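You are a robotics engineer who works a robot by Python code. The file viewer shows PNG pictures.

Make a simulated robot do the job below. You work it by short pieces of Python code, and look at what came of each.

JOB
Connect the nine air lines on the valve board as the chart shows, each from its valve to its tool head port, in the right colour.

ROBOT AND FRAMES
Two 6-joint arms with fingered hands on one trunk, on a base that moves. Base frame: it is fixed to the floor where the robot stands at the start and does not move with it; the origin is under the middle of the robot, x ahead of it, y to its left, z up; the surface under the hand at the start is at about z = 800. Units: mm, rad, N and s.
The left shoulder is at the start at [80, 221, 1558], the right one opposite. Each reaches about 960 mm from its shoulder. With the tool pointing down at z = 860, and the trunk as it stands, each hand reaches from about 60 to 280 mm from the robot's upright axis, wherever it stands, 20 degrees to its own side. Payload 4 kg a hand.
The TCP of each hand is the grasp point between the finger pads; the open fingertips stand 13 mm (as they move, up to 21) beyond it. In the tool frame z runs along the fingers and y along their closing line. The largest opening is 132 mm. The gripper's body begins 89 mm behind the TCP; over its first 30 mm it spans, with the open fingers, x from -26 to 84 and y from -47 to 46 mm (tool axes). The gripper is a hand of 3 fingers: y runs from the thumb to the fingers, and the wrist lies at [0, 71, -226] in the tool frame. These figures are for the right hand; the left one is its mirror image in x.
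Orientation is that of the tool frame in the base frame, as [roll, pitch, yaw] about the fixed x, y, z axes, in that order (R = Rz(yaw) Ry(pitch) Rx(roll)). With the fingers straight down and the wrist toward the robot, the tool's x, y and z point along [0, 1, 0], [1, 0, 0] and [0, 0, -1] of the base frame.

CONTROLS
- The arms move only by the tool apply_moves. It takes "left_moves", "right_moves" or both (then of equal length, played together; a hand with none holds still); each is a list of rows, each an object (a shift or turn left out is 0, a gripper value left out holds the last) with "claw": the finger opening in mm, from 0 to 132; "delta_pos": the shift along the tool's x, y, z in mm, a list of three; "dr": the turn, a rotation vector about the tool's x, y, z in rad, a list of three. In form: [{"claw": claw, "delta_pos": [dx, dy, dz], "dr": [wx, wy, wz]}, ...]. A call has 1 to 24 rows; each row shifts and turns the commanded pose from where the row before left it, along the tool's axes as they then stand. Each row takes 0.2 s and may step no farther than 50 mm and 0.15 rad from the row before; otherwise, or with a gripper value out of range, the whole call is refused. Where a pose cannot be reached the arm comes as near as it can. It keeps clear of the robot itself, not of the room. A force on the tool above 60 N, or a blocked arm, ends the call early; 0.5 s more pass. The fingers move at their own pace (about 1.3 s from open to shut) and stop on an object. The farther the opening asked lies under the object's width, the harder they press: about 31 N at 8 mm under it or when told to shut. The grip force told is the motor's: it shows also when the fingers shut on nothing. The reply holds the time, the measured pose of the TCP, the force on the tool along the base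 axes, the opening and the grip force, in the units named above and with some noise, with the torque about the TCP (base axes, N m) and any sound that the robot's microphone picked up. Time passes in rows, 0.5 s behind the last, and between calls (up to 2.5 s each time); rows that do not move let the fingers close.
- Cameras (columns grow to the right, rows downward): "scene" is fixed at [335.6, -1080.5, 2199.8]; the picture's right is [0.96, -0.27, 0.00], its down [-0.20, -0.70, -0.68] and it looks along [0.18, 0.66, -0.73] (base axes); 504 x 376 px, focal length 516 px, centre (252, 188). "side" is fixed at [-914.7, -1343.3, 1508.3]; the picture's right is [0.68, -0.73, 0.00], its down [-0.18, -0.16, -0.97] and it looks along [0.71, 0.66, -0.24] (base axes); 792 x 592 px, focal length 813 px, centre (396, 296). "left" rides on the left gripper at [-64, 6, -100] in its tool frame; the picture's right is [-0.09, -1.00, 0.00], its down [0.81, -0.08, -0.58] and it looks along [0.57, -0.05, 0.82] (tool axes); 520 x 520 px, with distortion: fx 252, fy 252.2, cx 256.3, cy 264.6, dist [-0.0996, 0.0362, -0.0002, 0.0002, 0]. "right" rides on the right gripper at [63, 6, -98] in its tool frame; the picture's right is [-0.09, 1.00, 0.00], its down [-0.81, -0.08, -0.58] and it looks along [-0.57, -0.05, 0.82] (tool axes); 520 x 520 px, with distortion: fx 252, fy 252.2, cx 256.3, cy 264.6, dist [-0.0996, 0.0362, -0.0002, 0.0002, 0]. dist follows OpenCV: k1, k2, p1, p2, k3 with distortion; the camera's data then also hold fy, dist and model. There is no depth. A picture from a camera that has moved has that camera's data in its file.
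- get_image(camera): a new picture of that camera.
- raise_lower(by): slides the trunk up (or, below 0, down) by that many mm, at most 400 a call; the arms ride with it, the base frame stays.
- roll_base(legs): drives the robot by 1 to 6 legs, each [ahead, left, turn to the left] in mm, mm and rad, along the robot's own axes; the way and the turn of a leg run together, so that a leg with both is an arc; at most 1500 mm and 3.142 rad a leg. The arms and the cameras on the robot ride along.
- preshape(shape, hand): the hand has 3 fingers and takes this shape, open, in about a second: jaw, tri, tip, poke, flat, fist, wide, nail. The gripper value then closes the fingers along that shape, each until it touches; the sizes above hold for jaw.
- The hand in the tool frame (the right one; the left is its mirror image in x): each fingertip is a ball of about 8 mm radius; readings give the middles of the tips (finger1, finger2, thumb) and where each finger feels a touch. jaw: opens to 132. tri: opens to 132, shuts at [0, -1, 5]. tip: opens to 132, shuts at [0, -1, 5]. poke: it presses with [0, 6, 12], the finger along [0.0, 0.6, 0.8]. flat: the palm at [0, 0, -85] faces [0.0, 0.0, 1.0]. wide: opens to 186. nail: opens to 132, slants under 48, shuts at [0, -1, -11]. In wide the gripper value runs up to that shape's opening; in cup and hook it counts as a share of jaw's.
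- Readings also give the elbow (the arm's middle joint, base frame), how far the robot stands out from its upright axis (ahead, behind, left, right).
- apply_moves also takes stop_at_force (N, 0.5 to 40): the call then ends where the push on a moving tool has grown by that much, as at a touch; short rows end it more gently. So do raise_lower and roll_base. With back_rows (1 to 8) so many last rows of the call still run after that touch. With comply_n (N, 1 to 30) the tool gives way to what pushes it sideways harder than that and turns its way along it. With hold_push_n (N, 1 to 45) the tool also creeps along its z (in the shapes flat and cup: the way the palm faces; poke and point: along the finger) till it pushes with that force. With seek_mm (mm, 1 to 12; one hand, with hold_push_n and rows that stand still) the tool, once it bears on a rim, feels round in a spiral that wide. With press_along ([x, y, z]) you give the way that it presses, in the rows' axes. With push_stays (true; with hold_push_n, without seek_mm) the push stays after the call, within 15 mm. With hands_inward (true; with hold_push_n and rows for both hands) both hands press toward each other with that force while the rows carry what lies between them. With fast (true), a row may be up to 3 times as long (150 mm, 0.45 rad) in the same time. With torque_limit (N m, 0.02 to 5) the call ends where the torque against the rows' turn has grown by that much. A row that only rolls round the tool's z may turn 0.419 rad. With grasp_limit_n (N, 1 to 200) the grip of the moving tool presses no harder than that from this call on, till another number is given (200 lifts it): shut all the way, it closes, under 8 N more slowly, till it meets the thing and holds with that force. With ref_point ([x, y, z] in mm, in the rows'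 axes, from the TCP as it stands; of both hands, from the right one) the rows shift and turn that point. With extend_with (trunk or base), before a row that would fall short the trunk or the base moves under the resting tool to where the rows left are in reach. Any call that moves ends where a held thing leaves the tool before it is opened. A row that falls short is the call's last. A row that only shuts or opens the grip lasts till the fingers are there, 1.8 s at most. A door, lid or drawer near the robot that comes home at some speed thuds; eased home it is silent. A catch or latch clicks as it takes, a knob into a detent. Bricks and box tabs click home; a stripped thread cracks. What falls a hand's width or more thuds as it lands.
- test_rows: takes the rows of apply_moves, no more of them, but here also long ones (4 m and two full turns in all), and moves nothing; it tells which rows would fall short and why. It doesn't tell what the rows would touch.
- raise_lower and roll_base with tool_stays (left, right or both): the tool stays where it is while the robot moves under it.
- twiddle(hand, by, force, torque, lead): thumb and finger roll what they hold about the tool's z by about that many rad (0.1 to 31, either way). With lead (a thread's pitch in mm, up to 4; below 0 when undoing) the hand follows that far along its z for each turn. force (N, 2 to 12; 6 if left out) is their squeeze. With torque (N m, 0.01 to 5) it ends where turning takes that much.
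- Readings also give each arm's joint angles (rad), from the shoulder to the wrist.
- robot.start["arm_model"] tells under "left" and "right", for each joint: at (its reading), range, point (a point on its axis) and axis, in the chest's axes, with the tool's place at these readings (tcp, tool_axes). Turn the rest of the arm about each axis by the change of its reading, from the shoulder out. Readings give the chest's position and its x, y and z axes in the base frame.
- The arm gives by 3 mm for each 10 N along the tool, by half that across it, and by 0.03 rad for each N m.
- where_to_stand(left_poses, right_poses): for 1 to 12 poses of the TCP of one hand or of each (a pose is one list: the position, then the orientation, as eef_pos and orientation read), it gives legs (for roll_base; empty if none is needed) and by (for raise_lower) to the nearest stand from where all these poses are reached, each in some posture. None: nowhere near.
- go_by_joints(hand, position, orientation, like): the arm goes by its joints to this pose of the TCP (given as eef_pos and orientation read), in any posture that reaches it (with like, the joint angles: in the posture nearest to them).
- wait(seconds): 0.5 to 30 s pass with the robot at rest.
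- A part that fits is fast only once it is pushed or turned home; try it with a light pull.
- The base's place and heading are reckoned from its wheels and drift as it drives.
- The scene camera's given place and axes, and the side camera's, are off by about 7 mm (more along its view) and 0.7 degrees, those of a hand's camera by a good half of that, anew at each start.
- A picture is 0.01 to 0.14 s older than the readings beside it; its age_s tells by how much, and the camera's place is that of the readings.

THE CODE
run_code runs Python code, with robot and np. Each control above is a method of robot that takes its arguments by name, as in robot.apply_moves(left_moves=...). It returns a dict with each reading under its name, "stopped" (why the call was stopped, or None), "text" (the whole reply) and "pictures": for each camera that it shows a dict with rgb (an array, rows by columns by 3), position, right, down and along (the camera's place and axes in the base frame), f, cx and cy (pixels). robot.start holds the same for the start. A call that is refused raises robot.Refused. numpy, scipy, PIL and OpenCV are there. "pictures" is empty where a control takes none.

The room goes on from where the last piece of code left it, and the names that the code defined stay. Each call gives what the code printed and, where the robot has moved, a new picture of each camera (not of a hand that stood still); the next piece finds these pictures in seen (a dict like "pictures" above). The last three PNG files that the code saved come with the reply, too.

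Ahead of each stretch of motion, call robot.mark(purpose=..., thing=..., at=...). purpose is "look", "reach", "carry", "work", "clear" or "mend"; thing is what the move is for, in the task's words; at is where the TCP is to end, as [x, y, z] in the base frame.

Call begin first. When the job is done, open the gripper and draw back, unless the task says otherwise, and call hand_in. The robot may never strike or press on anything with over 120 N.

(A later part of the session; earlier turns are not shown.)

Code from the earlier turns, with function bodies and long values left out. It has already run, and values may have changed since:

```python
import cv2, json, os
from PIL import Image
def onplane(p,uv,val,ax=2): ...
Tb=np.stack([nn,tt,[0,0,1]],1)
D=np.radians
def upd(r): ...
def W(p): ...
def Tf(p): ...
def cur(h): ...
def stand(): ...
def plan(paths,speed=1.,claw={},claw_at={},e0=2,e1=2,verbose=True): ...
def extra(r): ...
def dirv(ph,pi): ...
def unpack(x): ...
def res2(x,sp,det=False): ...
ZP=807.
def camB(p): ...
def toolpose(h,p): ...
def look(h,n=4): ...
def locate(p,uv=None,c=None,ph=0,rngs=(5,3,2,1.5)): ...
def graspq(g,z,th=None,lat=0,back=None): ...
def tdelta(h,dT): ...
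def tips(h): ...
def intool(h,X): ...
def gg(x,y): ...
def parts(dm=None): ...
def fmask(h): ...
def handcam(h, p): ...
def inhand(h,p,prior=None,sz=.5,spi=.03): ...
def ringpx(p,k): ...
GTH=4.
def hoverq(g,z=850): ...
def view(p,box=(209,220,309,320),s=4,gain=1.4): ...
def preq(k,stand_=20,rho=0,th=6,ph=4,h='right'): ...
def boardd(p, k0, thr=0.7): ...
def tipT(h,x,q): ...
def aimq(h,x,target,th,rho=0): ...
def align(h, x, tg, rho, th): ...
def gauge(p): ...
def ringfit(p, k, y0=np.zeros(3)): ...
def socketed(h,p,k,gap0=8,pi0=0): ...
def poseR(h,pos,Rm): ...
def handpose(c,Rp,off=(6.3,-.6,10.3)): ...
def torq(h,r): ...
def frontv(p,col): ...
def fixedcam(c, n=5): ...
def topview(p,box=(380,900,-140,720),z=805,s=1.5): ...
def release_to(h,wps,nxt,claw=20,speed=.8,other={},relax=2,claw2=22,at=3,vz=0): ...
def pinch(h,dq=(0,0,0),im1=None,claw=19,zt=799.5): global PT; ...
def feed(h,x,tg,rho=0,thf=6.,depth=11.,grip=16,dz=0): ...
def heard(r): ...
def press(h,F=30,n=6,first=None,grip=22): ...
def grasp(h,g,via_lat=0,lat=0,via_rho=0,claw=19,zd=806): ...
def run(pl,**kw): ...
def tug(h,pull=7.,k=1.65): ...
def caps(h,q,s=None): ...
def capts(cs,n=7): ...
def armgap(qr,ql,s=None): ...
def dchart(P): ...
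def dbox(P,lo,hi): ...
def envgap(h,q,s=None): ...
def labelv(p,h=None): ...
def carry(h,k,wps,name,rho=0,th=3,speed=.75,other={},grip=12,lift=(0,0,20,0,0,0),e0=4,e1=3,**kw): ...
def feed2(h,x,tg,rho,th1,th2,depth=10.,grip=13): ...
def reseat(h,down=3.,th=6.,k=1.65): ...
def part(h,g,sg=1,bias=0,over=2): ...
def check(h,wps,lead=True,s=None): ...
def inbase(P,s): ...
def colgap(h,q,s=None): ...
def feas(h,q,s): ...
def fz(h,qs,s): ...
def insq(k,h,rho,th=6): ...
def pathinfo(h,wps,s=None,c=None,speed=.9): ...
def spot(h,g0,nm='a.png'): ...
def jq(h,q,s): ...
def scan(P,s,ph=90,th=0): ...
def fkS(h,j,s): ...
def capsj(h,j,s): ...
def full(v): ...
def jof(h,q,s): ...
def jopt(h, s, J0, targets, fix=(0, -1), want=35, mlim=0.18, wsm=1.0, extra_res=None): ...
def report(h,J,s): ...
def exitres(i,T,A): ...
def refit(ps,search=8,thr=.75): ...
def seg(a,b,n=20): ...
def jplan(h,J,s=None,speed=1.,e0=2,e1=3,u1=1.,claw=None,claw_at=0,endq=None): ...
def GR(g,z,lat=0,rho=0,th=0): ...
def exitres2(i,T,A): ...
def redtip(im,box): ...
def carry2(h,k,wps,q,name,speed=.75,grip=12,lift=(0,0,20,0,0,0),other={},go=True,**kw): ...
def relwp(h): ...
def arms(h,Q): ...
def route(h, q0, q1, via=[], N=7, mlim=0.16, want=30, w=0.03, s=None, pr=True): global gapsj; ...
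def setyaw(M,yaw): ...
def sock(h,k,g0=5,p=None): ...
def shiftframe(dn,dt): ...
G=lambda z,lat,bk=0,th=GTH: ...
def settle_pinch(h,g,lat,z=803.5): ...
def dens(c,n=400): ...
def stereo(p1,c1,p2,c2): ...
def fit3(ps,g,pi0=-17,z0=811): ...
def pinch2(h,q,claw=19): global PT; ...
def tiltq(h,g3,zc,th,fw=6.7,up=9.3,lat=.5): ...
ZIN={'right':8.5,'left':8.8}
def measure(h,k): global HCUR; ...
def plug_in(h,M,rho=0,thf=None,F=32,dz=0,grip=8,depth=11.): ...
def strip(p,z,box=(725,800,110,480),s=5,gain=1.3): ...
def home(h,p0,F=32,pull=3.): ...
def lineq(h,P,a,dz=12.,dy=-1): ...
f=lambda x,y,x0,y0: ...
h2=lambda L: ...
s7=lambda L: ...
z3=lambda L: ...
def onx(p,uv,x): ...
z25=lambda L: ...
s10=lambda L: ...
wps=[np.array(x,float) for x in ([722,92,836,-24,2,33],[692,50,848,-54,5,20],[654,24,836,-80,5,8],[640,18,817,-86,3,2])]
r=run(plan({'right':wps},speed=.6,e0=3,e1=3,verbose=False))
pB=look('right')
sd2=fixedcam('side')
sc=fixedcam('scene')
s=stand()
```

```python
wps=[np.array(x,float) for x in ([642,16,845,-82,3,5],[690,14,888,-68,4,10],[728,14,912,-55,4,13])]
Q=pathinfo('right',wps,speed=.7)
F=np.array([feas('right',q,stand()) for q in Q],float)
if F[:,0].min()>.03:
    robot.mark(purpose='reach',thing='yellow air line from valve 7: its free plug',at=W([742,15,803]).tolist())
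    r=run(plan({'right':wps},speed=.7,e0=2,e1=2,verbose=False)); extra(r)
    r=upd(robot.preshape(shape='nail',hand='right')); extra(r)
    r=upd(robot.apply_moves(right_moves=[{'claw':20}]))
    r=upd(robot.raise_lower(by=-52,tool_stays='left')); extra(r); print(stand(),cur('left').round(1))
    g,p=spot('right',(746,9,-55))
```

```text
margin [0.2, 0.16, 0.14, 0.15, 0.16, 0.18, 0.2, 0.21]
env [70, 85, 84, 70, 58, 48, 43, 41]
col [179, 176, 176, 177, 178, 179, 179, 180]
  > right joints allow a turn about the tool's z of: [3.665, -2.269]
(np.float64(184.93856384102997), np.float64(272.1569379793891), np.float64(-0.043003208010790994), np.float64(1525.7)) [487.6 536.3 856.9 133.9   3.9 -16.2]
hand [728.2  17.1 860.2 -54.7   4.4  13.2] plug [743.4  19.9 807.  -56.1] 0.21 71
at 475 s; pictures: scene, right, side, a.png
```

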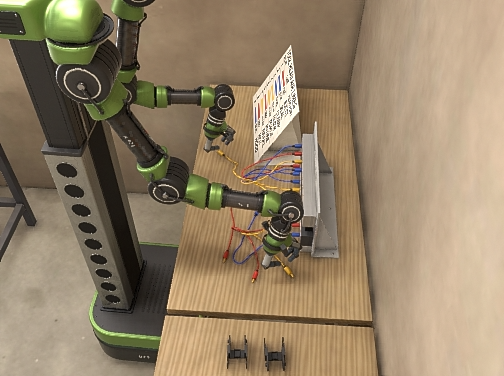

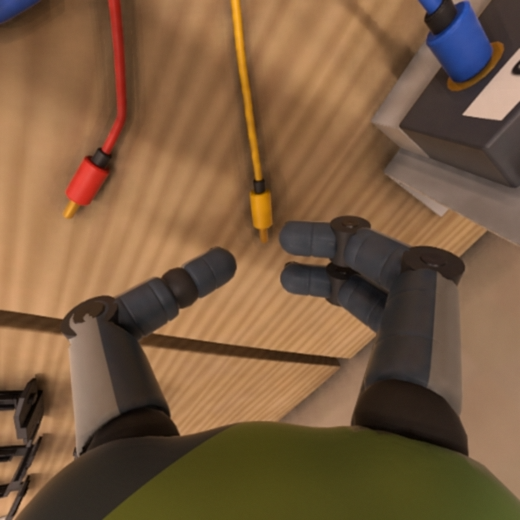

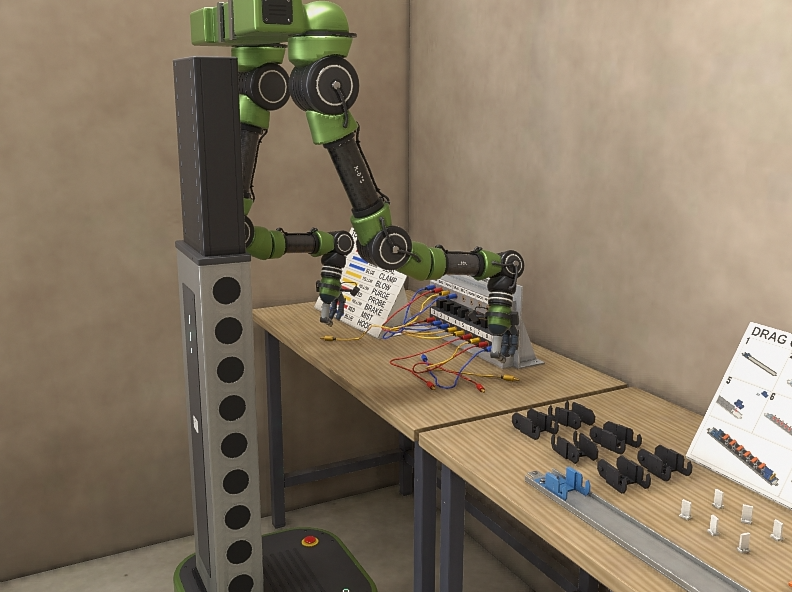

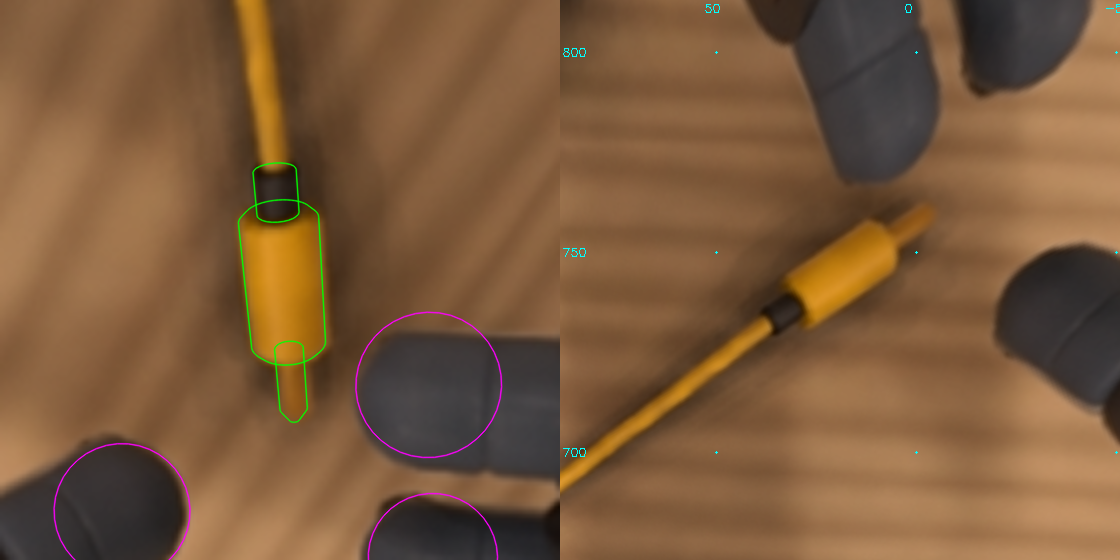

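```python
pv=np.array([612,152.]); r0=np.linalg.norm(g[:2]-pv); a0=np.degrees(np.arctan2(*(g[:2]-pv)[::-1]))
def arcq(da,rho,zt,off):
    P=pv+r0*np.array([np.cos(D(a0+da)),np.sin(D(a0+da))]); ph=g[3]+da; d=np.array([np.cos(D(ph)),np.sin(D(ph))]); l=np.array([-d[1],d[0]])
    return lineq('right',np.r_[P-5*d+off*l,zt],[ph,4,rho],dz=11.5,dy=0)
w0=arcq(0,11,815,0); ws=[arcq(-4,8,814.3,-3),arcq(-9,4.5,813.3,-3.5),arcq(-14,2,812.6,-3.5),arcq(-18,0,812.3,-3.5)]
for q in [w0+[-2,-1,20,0,0,1],w0]+ws: print(q.round(1),feas('right',q,stand()))
```

```text
[740.9  23.6 823.7 -56.1   4.   12. ] (np.float64(0.34), 28, 167)
[742.9  24.6 803.7 -56.1   4.   11. ] (np.float64(0.39), 10, 167)
[730.5  14.  802.9 -60.1   4.    8. ] (np.float64(0.37), 11, 167)
[717.    3.7 801.9 -65.1   4.    4.5] (np.float64(0.32), 11, 167)
[703.2  -5.1 801.1 -70.1   4.    2. ] (np.float64(0.28), 16, 167)
[691.6 -11.2 800.8 -74.1   4.    0. ] (np.float64(0.24), 21, 167)
at 475 s; pictures: none, as the robot has not moved
```

```python
robot.mark(purpose='reach',thing='yellow air line from valve 7: draw its plug clear of the back plate',at=W(ws[-1][:3]).tolist())
r=run(plan({'right':[w0+[-4,-1,20,0,0,1],w0+[-1.5,0,0.5,0,0,0]]},speed=.4,e0=1,e1=2,verbose=False),stop_at_force=8); extra(r)
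p=look('right'); F=Tb.T@np.array(r['right_wrist_force']); print(cur('right').round(1),F.round(1),r.get('right_touch'))
im1=view(p)
if not r['stopped'] and np.abs(F).max()<5:
    r=run(plan({'right':ws},speed=.35,e0=1,e1=2,verbose=False)); extra(r); F=Tb.T@np.array(r['right_wrist_force']); print(cur('right').round(1),F.round(1),r.get('right_touch'))
    c=cur('right'); d=np.array([np.cos(D(c[3])),np.sin(D(c[3]))]); l=np.array([-d[1],d[0]])
    g,p=spot('right',tuple(np.r_[c[:2]+5*d+3.5*l,c[3]]))
    Image.fromarray(im1).save('b.png')
else: Image.fromarray(im1).save('a.png')
```

```text
> right joints allow a turn about the tool's z of: [3.665, -2.269]
[740.2  24.6 804.4 -56.5   3.7  10.9] [ 0.1 -0.6 -0.3] None
  > right joints allow a turn about the tool's z of: [3.316, -2.618]
[693.8 -13.4 801.6 -73.9   4.1  -0.1] [ 0.4 -0.9 -0.4] None
hand [692.5 -13.1 799.7 -73.9   4.   -0. ] plug [694.2  -7.6 807.  -75.6] 0.34 100
at 481 s; pictures: scene, right, side, a.png, b.png
```

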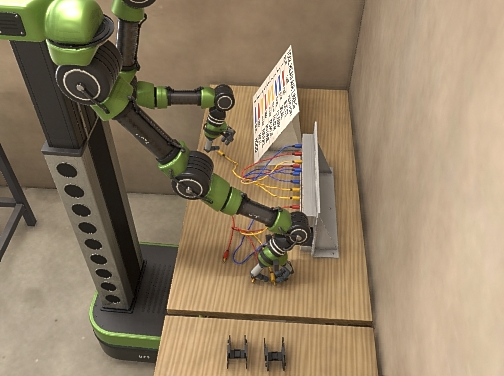

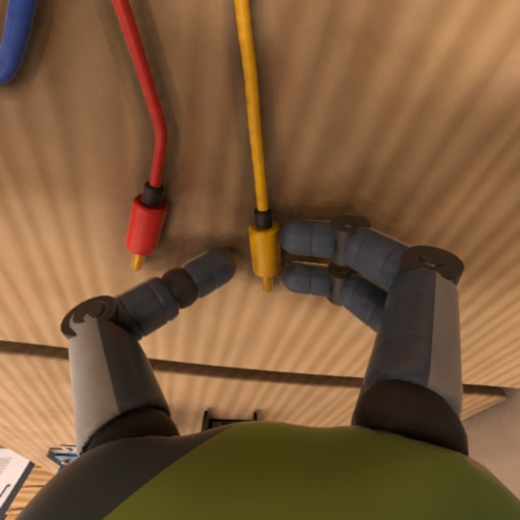

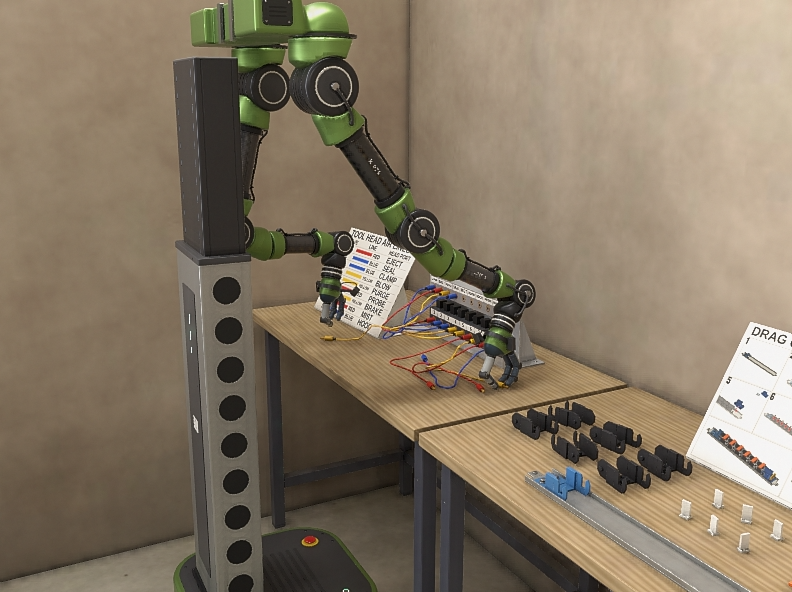

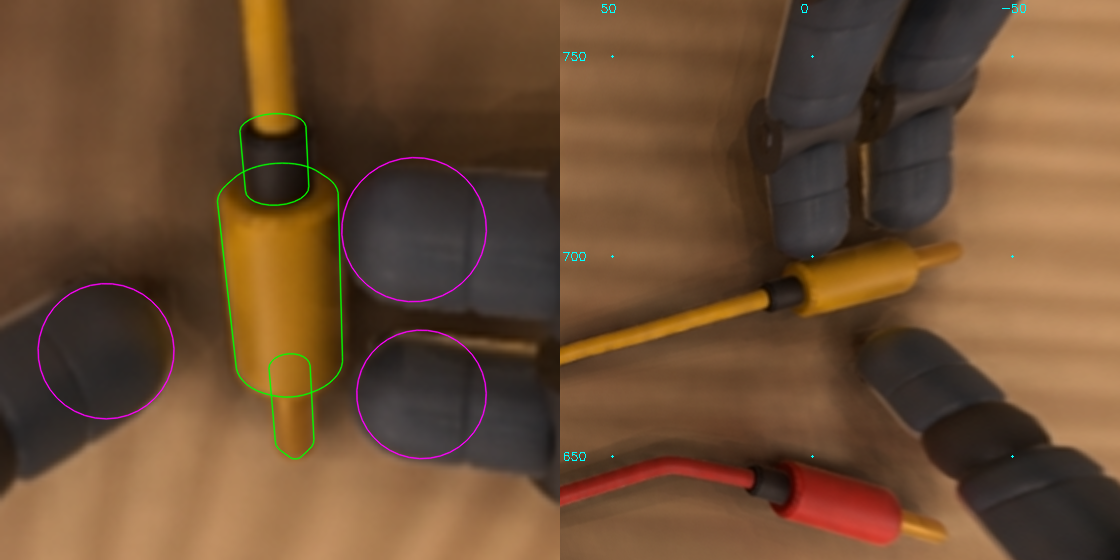

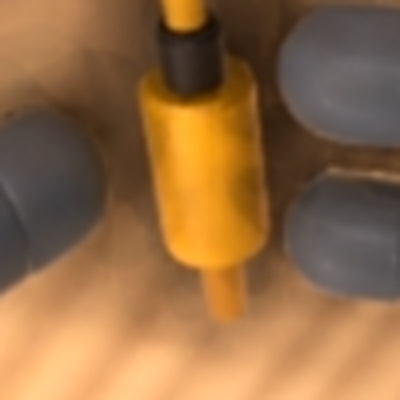

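```python
ZIN['right']=8.5
robot.mark(purpose='reach',thing='yellow air line from valve 7: its free plug',at=W(graspq(g,800,th=GTH)[:3]).tolist())
ok=settle_pinch('right',g,.5,z=802); print(ok)
```

```text
> right joints allow a turn about the tool's z of: [3.316, -2.618]
[693.4   1.2 802.9 -75.5   3.9  -0.1] [694.   -7.2 807.  -76.8] 0.3 [-0.5 -1.2  0. ]
stand z 799.1 F [-0.4, 1.3, 3.5] [None, None, [4.6, -16.5, -1.3]]
shut [692.9  -2.1 797.9 -75.6   4.   -0.1] w 8.6 gf 8.0 F [-0.3, -1.1, 1.6] [[12.3, 10.9, -11.4], [-11.6, 12.3, -11.4], [0.2, -12.9, -14.2]] [[11.2, 5.2, -10.0], [-11.0, 6.1, -10.3], [-0.2, -7.4, -10.5]] None
True
at 484 s; pictures: scene, right, side, a.png
```

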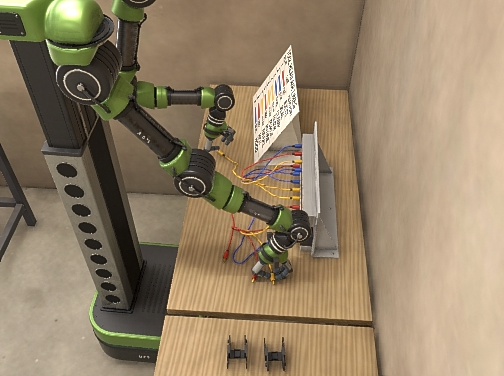

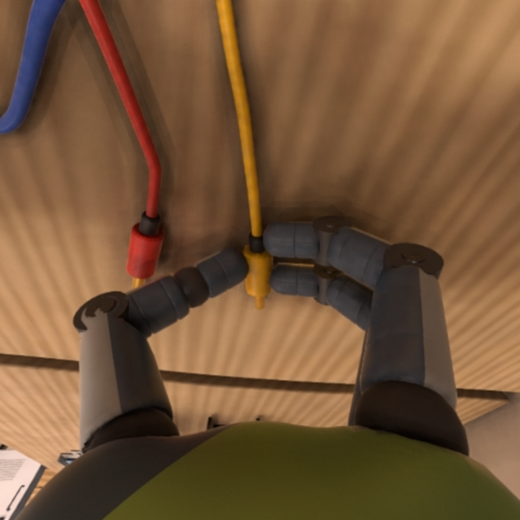

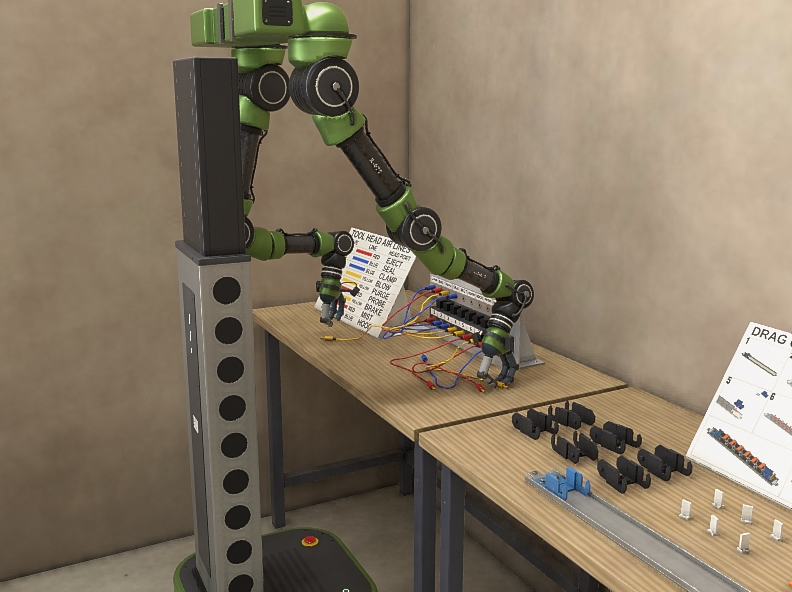

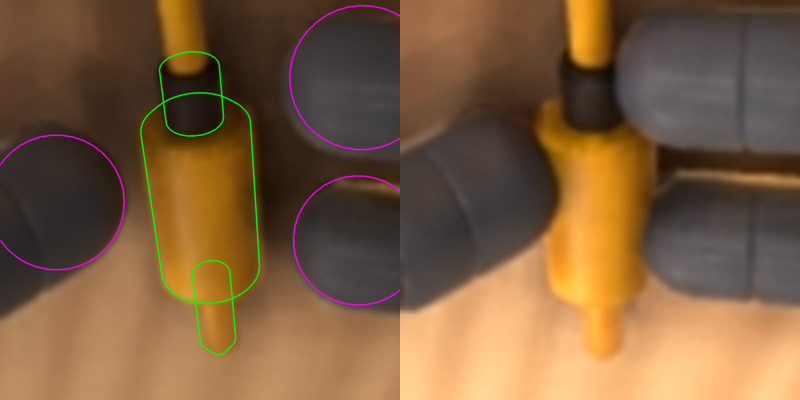

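```python
qp=preq('u9',rho=6); print(qp)
wp=[[684,28,862,-58,14,6],[682,78,912,-30,16,8],[702,120,939,-5,10,7]]
carry2('right','u9',wp,qp,'yellow air line from valve 7 to BRAKE',speed=.6,grip=8,lift=(-2,2,20,2,2,1),go=False)
```

```text
[726.916 133.108 940.332   4.      6.      6.   ]
margin [0.19, 0.12, 0.09, 0.08, 0.09, 0.09, 0.09, 0.1, 0.12, 0.13, 0.15, 0.17, 0.19, 0.2, 0.21, 0.23, 0.24, 0.27, 0.28, 0.29]
env [17, 26, 40, 55, 52, 51, 51, 54, 58, 62, 66, 70, 71, 71, 69, 66, 61, 53, 44, 40]
col [166, 166, 165, 164, 163, 162, 161, 160, 160, 153, 148, 145, 145, 147, 151, 156, 160, 161, 161, 162]
arms (238, 'elbow', 'elbow')
at 484 s; pictures: none, as the robot has not moved
```

```python
M=carry2('right','u9',wp,qp,'yellow air line from valve 7 to BRAKE',speed=.6,grip=8,lift=(-2,2,20,2,2,1))
```

```text
margin [0.19, 0.12, 0.09, 0.08, 0.09, 0.09, 0.09, 0.1, 0.12, 0.13, 0.15, 0.17, 0.19, 0.2, 0.21, 0.23, 0.24, 0.27, 0.28, 0.29]
env [17, 26, 40, 55, 52, 51, 51, 54, 58, 62, 66, 70, 71, 71, 69, 66, 61, 53, 44, 40]
col [166, 166, 165, 164, 163, 162, 161, 160, 160, 153, 148, 145, 145, 147, 151, 156, 160, 161, 161, 162]
arms (238, 'elbow', 'elbow')
  >> ['heard: thud', 'stopped in row 20 (right hand): the held thing left the tool; the commanded pose is now the measured one']
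w 0.1 gf 6.4 F [-0.1, -0.8, -0.2] stopped in row 20 (right hand): the held thing left the tool; the commanded pose is now the measured one
at 489 s; pictures: scene, right, side
```

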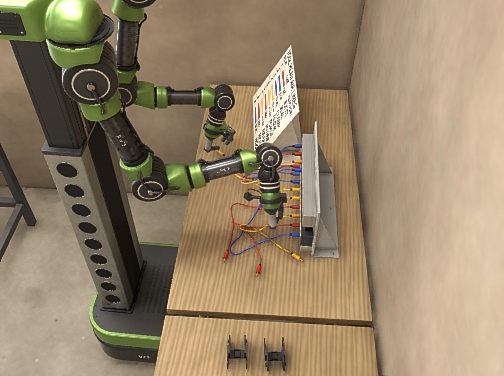

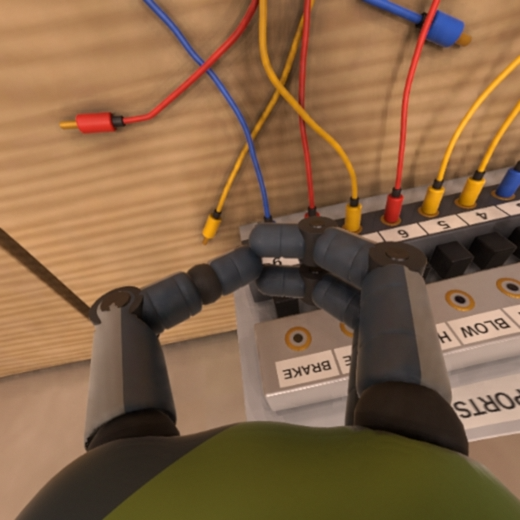

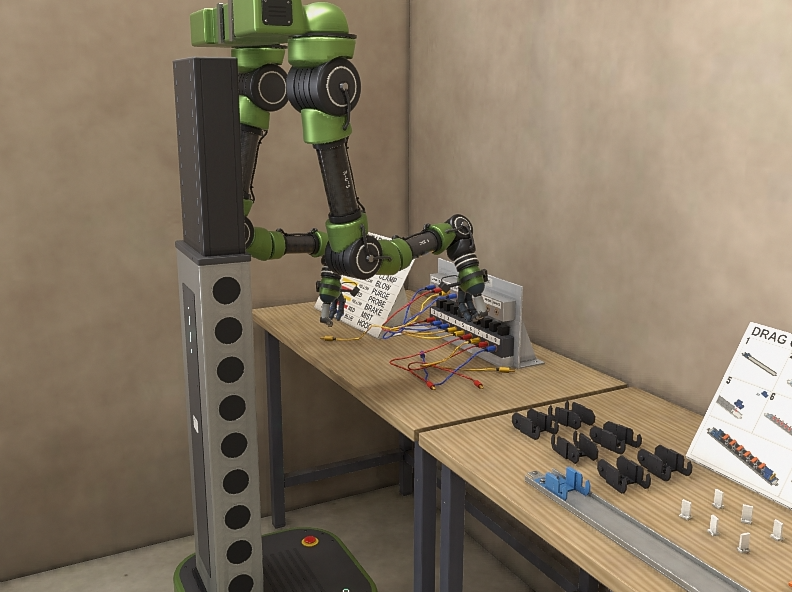

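```python
pR=look('right'); print(cur('right').round(1))
Image.fromarray(cv2.resize(np.clip(pR['rgb'][0:300,30:520]*1.2,0,255).astype(np.uint8),(1225,750),interpolation=cv2.INTER_CUBIC)).save('a.png')
sc=fixedcam('scene',8); sd2=fixedcam('side',8)
a=cv2.resize(sc['rgb'][170:290,205:325],(960,960),interpolation=cv2.INTER_CUBIC)
Image.fromarray(a).save('b.png')
b=cv2.resize(sd2['rgb'][310:400,375:535],(1280,720),interpolation=cv2.INTER_CUBIC)
Image.fromarray(b).save('c.png')
```

```text
[699.5 119.6 937.1  -4.9  10.3   7. ]
at 489 s; pictures: a.png, b.png, c.png
```

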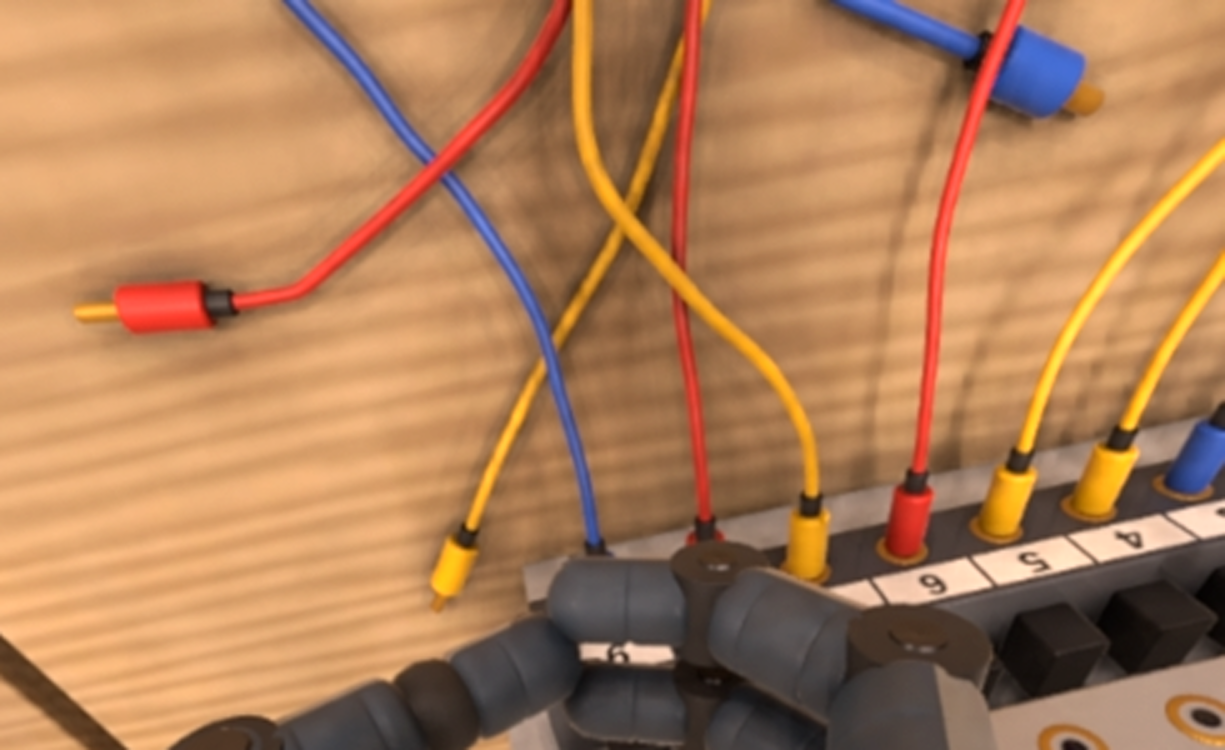

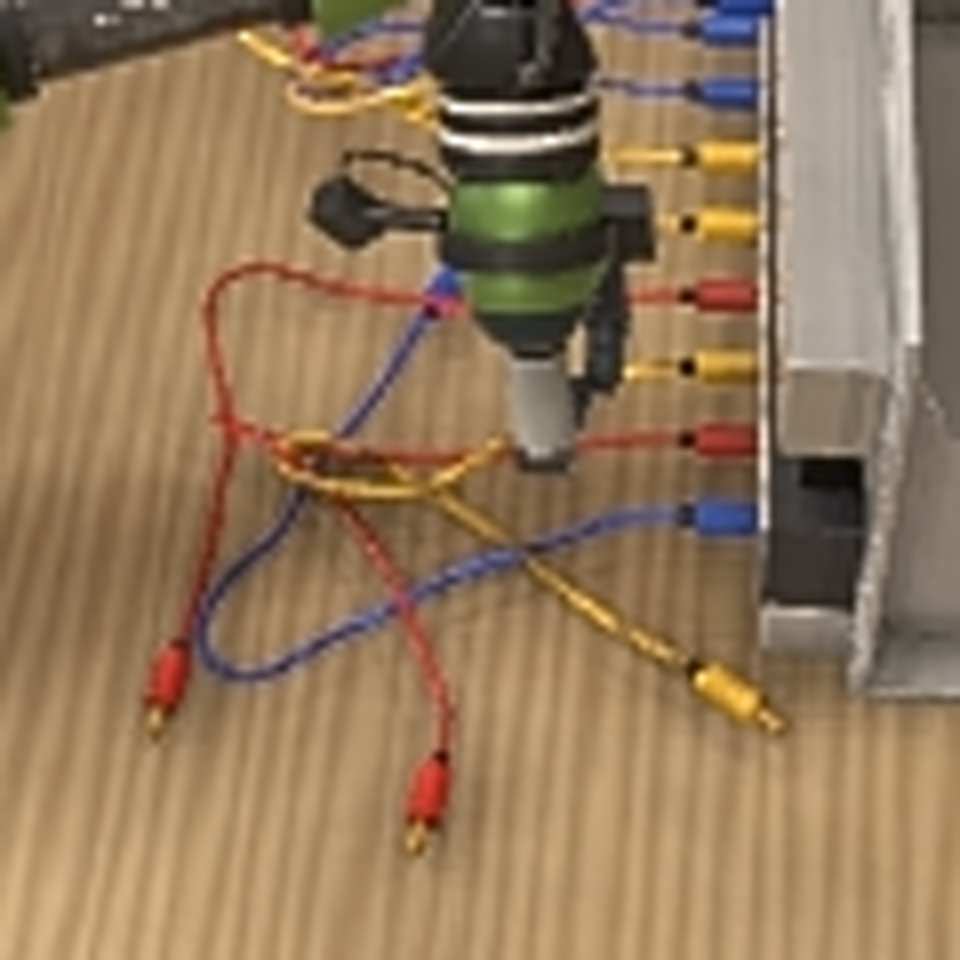

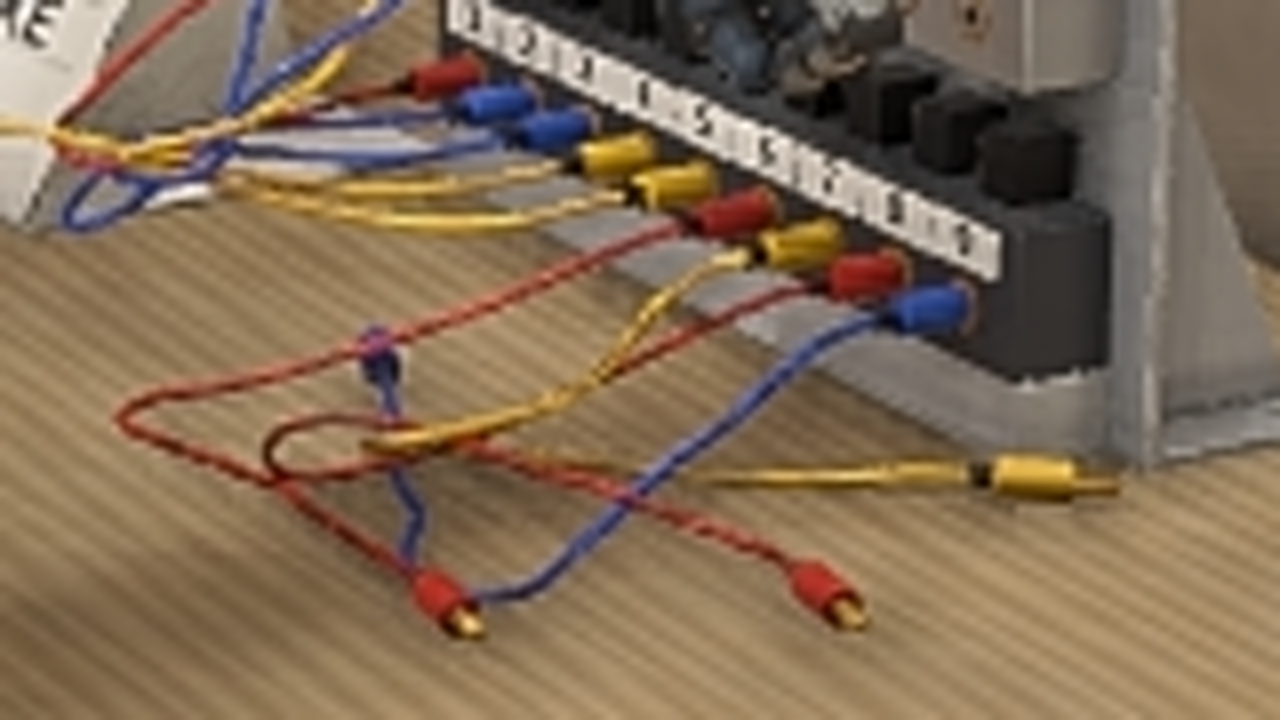

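```python
X=Tf(onplane(pR,(96,122),807)); X2=Tf(onplane(pR,(66,125),807)); ph=np.degrees(np.arctan2(*(X2-X)[1::-1])); print(X,ph)
g,p=spot('right',(X[0],X[1],ph))
s=stand(); s2=(s[0],s[1],s[2],1577)
qh=hoverq(g[[0,1,3]],850); print(qh.round(1),feas('right',qh,s2),feas('right',qh+[0,0,0,0,0,6],s2),feas('right',graspq(g,800,th=GTH),s2))
```

```text
[647.876  18.334 807.   ] -99.4759794179181
hand [699.5 119.6 937.1  -4.9  10.3   7. ] plug [ 648.3   18.6  807.  -101.1] 0.05 71
[ 649.7   25.7  850.  -101.1    4.     0. ] (np.float64(0.11), 66, 183) (np.float64(0.15), 85, 178) (np.float64(-0.11), 38, 189)
at 489 s; pictures: a.png
```

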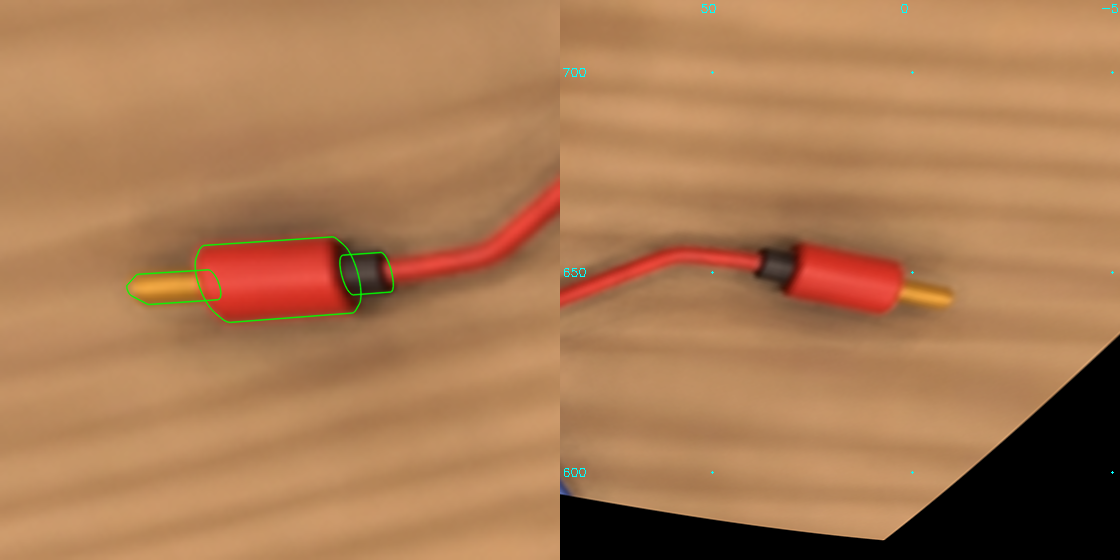

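```python
for zc in (1525,1540,1550,1560,1570):
    s2=(s[0],s[1],s[2],zc); print(zc,[feas('right',graspq(g,z,th=GTH)+[0,0,0,0,0,rho],s2)[0] for z,rho in ((800,0),(824,0),(824,5),(850,0),(850,8))],feas('right',preq('u5',rho=17),s2),feas('left',graspq(np.array([476,548,ZP,135]),800,th=GTH),s2))
```

```text
1525 [np.float64(0.11), np.float64(0.01), np.float64(0.05), np.float64(-0.08), np.float64(-0.0)] (np.float64(0.27), 40, 161) (np.float64(0.04), 69, 90)
1540 [np.float64(0.17), np.float64(0.07), np.float64(0.1), np.float64(-0.03), np.float64(0.05)] (np.float64(0.31), 40, 164) (np.float64(0.09), 69, 96)
1550 [np.float64(0.23), np.float64(0.11), np.float64(0.14), np.float64(0.01), np.float64(0.08)] (np.float64(0.34), 40, 165) (np.float64(0.12), 69, 100)
1560 [np.float64(0.24), np.float64(0.15), np.float64(0.18), np.float64(0.04), np.float64(0.11)] (np.float64(0.37), 40, 167) (np.float64(0.15), 69, 104)
1570 [np.float64(0.11), np.float64(0.2), np.float64(0.22), np.float64(0.08), np.float64(0.15)] (np.float64(0.4), 40, 169) (np.float64(0.18), 69, 109)
at 489 s; pictures: none, as the robot has not moved
```

```python
qh=hoverq(g[[0,1,3]],848)+[0,0,0,0,0,7]
robot.mark(purpose='reach',thing='red air line from valve 8: its free plug',at=W(graspq(g,800,th=GTH)[:3]).tolist())
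r=upd(robot.raise_lower(by=35,tool_stays='both')); extra(r); print(stand())
wps=[np.array([672,70,892,-50,8,12.]),qh]
Q=pathinfo('right',wps,speed=.85)
F=np.array([feas('right',q,stand()) for q in Q],float)
if F[:,0].min()>.04:
    r=run(plan({'right':wps},speed=.85,e0=2,e1=2,claw={'right':19},verbose=False)); extra(r)
    g,p=spot('right',tuple(g[[0,1,3]]))
```

```text
(np.float64(183.23334599946148), np.float64(271.88817765345414), np.float64(-0.043003208010790994), np.float64(1555.9))
margin [0.31, 0.29, 0.26, 0.23, 0.21, 0.19, 0.16, 0.14, 0.13, 0.11, 0.1, 0.09, 0.09, 0.09, 0.09, 0.1]
env [62, 62, 62, 62, 62, 61, 61, 61, 61, 63, 67, 72, 79, 86, 87, 87]
col [163, 163, 163, 164, 164, 164, 164, 165, 166, 166, 167, 168, 169, 171, 171, 172]
  > right joints allow a turn about the tool's z of: [2.793, -3.316]
hand [ 648.4   27.3  846.5 -101.1    3.9    6.8] plug [ 648.6   18.9  807.  -101.3] 0.2 74
at 494 s; pictures: scene, right, side, a.png
```

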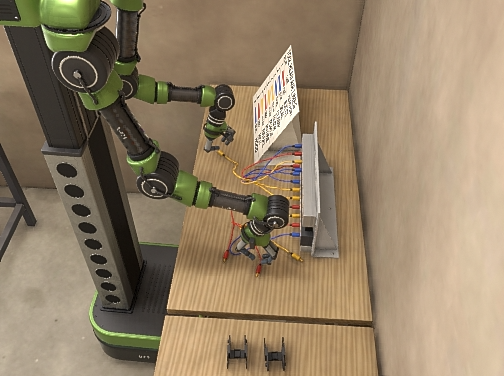

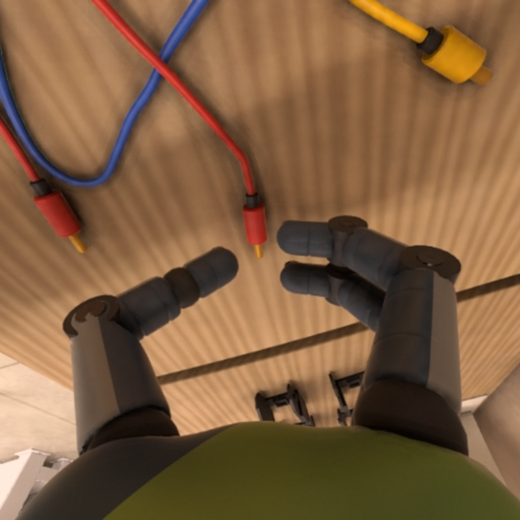

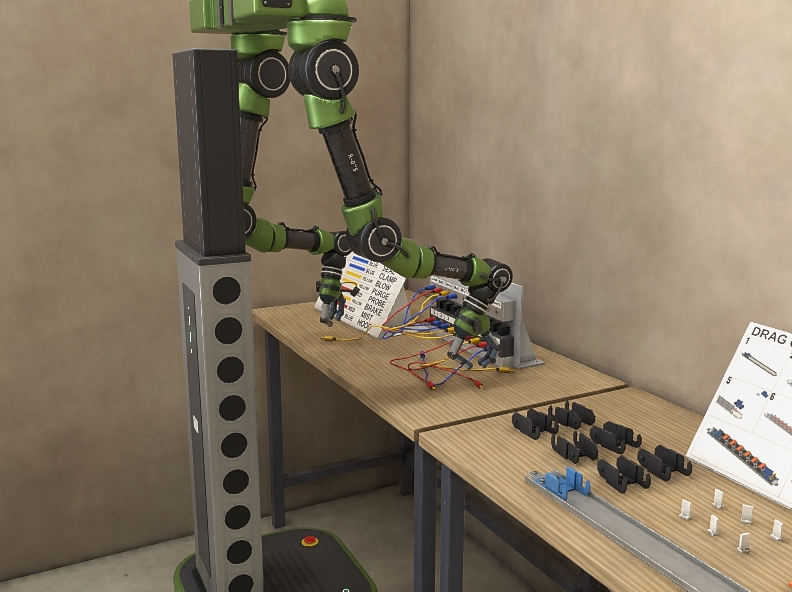

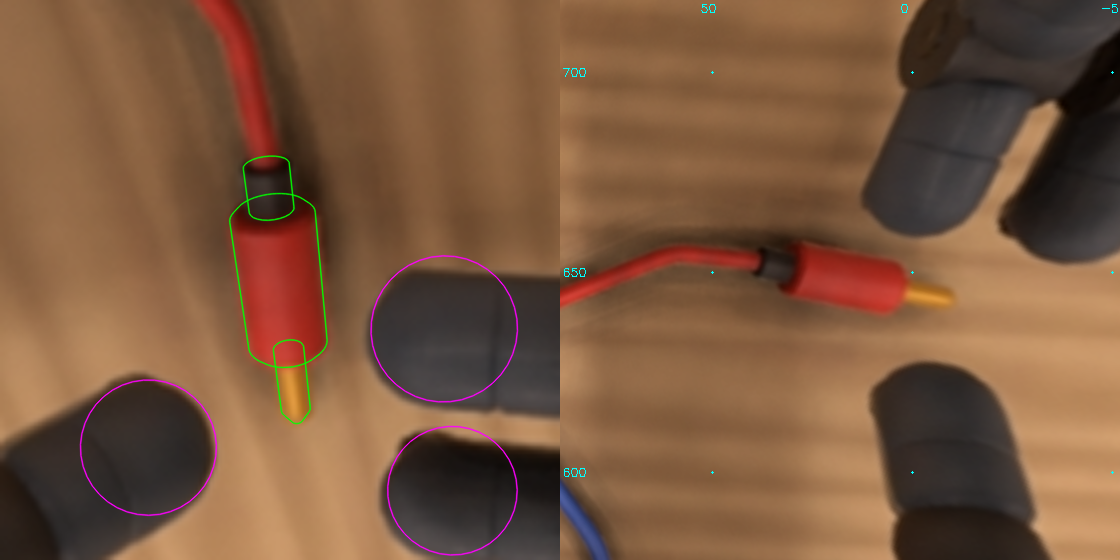

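```python
ok=grasp('right',g,lat=.5,via_rho=3); print(ok)
```

```text
down [ 651.2   26.2  807.3 -101.1    3.9    0.2] plug [ 649.3   19.2  807.  -100.8] 0.53 82 fix [ 0.  -0.1  0. ] F [ 0.6 -0.4  0.2] None
stand z 798.3 F [-1.3, -0.1, 4.7] [None, None, [4.4, -17.5, -1.9]]
shut [ 650.7   26.8  796.7 -101.1    4.     0.1] w 7.8 gf 8.3 F [-0.2, 0.7, 2.1] [[12.0, 11.3, -10.5], [-11.0, 12.7, -10.1], [-0.5, -12.2, -12.6]] [[11.4, 4.8, -9.3], [-10.8, 6.9, -9.0], [0.4, -6.5, -9.6]] None
True
at 498 s; pictures: scene, right, side, a.png
```

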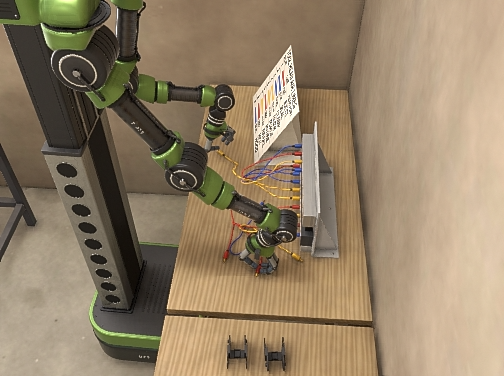

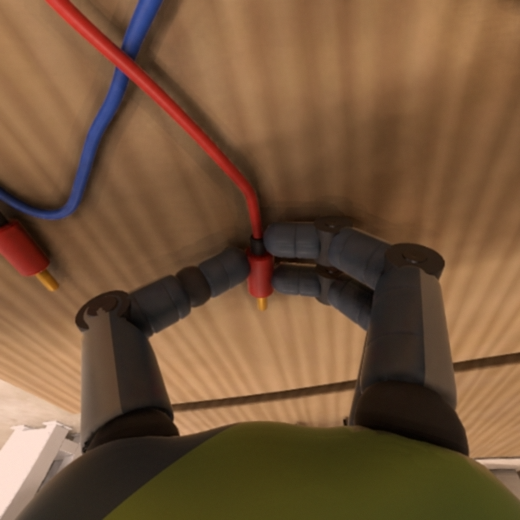

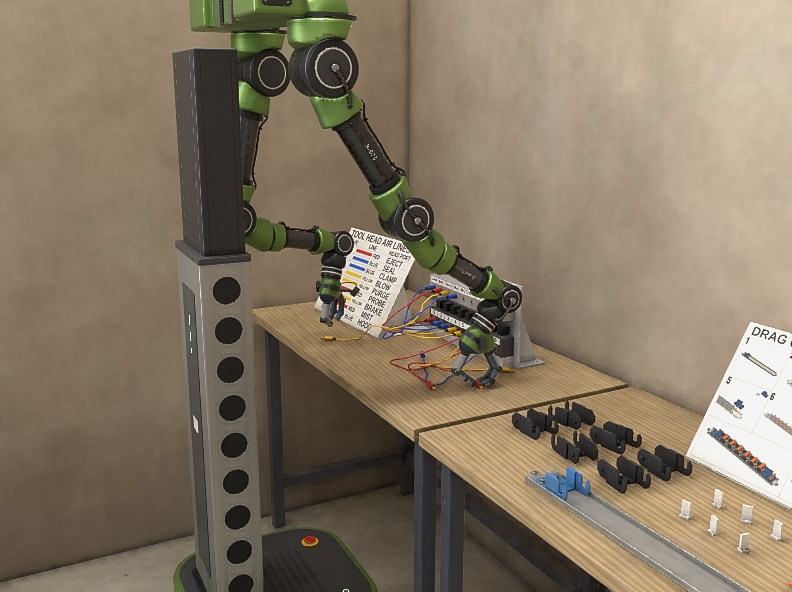

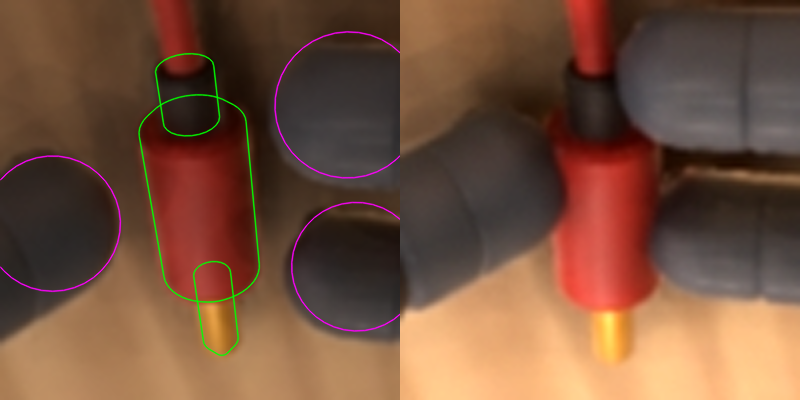

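```python
qp=preq('u5',rho=17); print(qp)
wp=[[664,58,862,-80,16,10],[680,122,910,-48,20,15],[686,205,936,-18,16,17],[704,272,943,0,10,17]]
carry2('right','u5',wp,qp,'red air line from valve 8 to MIST',speed=.8,grip=8,lift=(1,4,20,3,4,3),go=False)
```

```text
[726.916 294.934 940.703   4.      6.     17.   ]
margin [0.25, 0.19, 0.15, 0.13, 0.12, 0.11, 0.12, 0.13, 0.15, 0.17, 0.2, 0.22, 0.24, 0.26, 0.28, 0.3, 0.32, 0.33, 0.35, 0.37]
env [37, 45, 60, 64, 58, 56, 57, 58, 60, 63, 66, 70, 73, 76, 76, 74, 70, 62, 49, 40]
col [178, 176, 173, 171, 168, 166, 165, 158, 150, 144, 140, 137, 136, 137, 140, 145, 154, 163, 165, 167]
arms (172, 'wrist', 'wrist')
at 498 s; pictures: none, as the robot has not moved
```

```python
M=carry2('right','u5',wp,qp,'red air line from valve 8 to MIST',speed=.8,grip=8,lift=(1,4,20,3,4,3))
```

```text
margin [0.25, 0.19, 0.15, 0.13, 0.12, 0.11, 0.12, 0.13, 0.15, 0.17, 0.2, 0.22, 0.24, 0.26, 0.28, 0.3, 0.32, 0.33, 0.35, 0.37]
env [37, 45, 60, 64, 58, 56, 57, 58, 60, 63, 66, 70, 73, 76, 76, 74, 70, 62, 49, 40]
col [178, 176, 173, 171, 168, 166, 165, 158, 150, 144, 140, 137, 136, 137, 140, 145, 154, 163, 165, 167]
arms (172, 'wrist', 'wrist')
w 7.7 gf 8.4 F [0.0, -0.1, 0.2] None
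pose [726.6 294.  941.4   3.7   6.2  17. ] plug in hand [ 8.4 -0.7  8.5] [-3.1 -0.8] 0.52 68 free fit [ 9.4 -0.7  6.8] [-3.1  1. ] board [-1.8  0.6  1. ] {'u5': 0.94, 'u6': 0.95, 'u8': 0.94} tip-socket [-18.4  -2.    1.3] touch [[11.6, 5.1, -8.7], [-10.3, 7.6, -9.9], [0.2, -6.4, -11.1]]
at 505 s; pictures: scene, right, side, a.png
```

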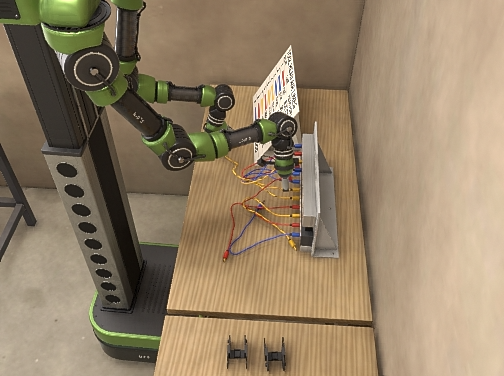

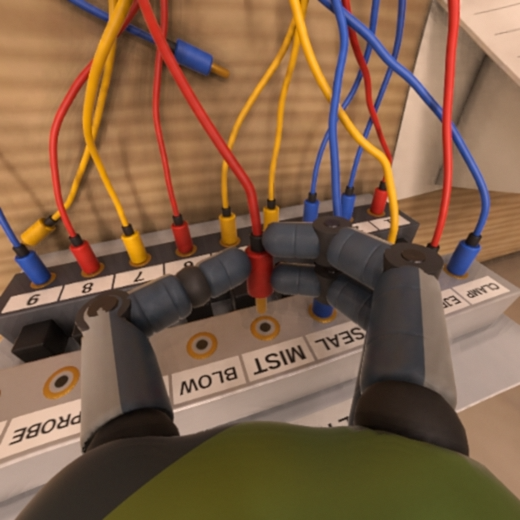

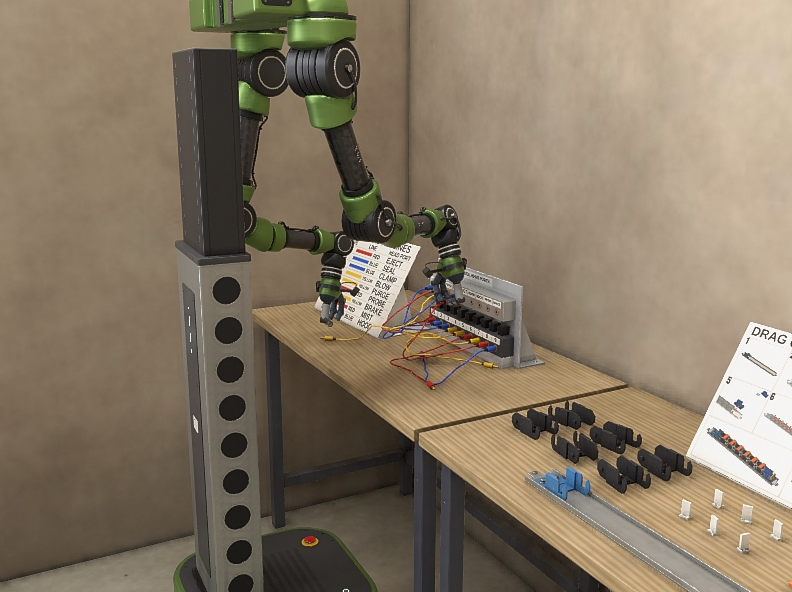

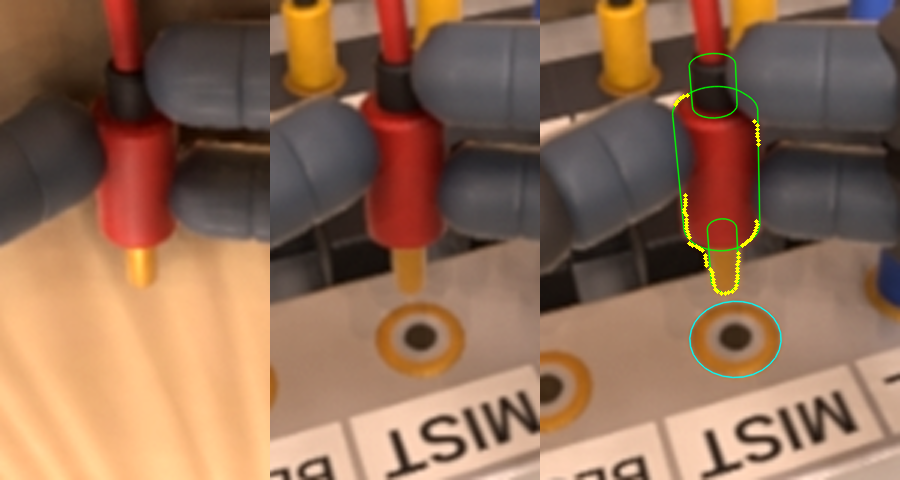

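```python
r=plug_in('right',M,rho=17)
```

```text
fed [752.4 296.4 941.8   3.2   2.6  17.1] aim [755.4 295.4 942.8   3.2   2.9  16.9] F [-5.7 -0.5  0.6] [ 0.03 -0.04 -0.02] w 6.6 gf 8.0 [[10.9, 4.9, -5.0], [-9.8, 5.8, -7.1], [-1.2, -4.7, -9.1]] None
depth 8.3 []
pressed [757.8 294.6 941.3   3.4   2.1  16.7] F [-30.1   0.    4.1] [-0.01 -0.14 -0.01] w 6.1 gf 22.1 [[9.5, 5.0, -4.2], [-8.6, 5.8, -7.7], [-1.6, -4.9, -8.2]] None [] label 326.9
at 510 s; pictures: scene, right, left, side, a.png
```

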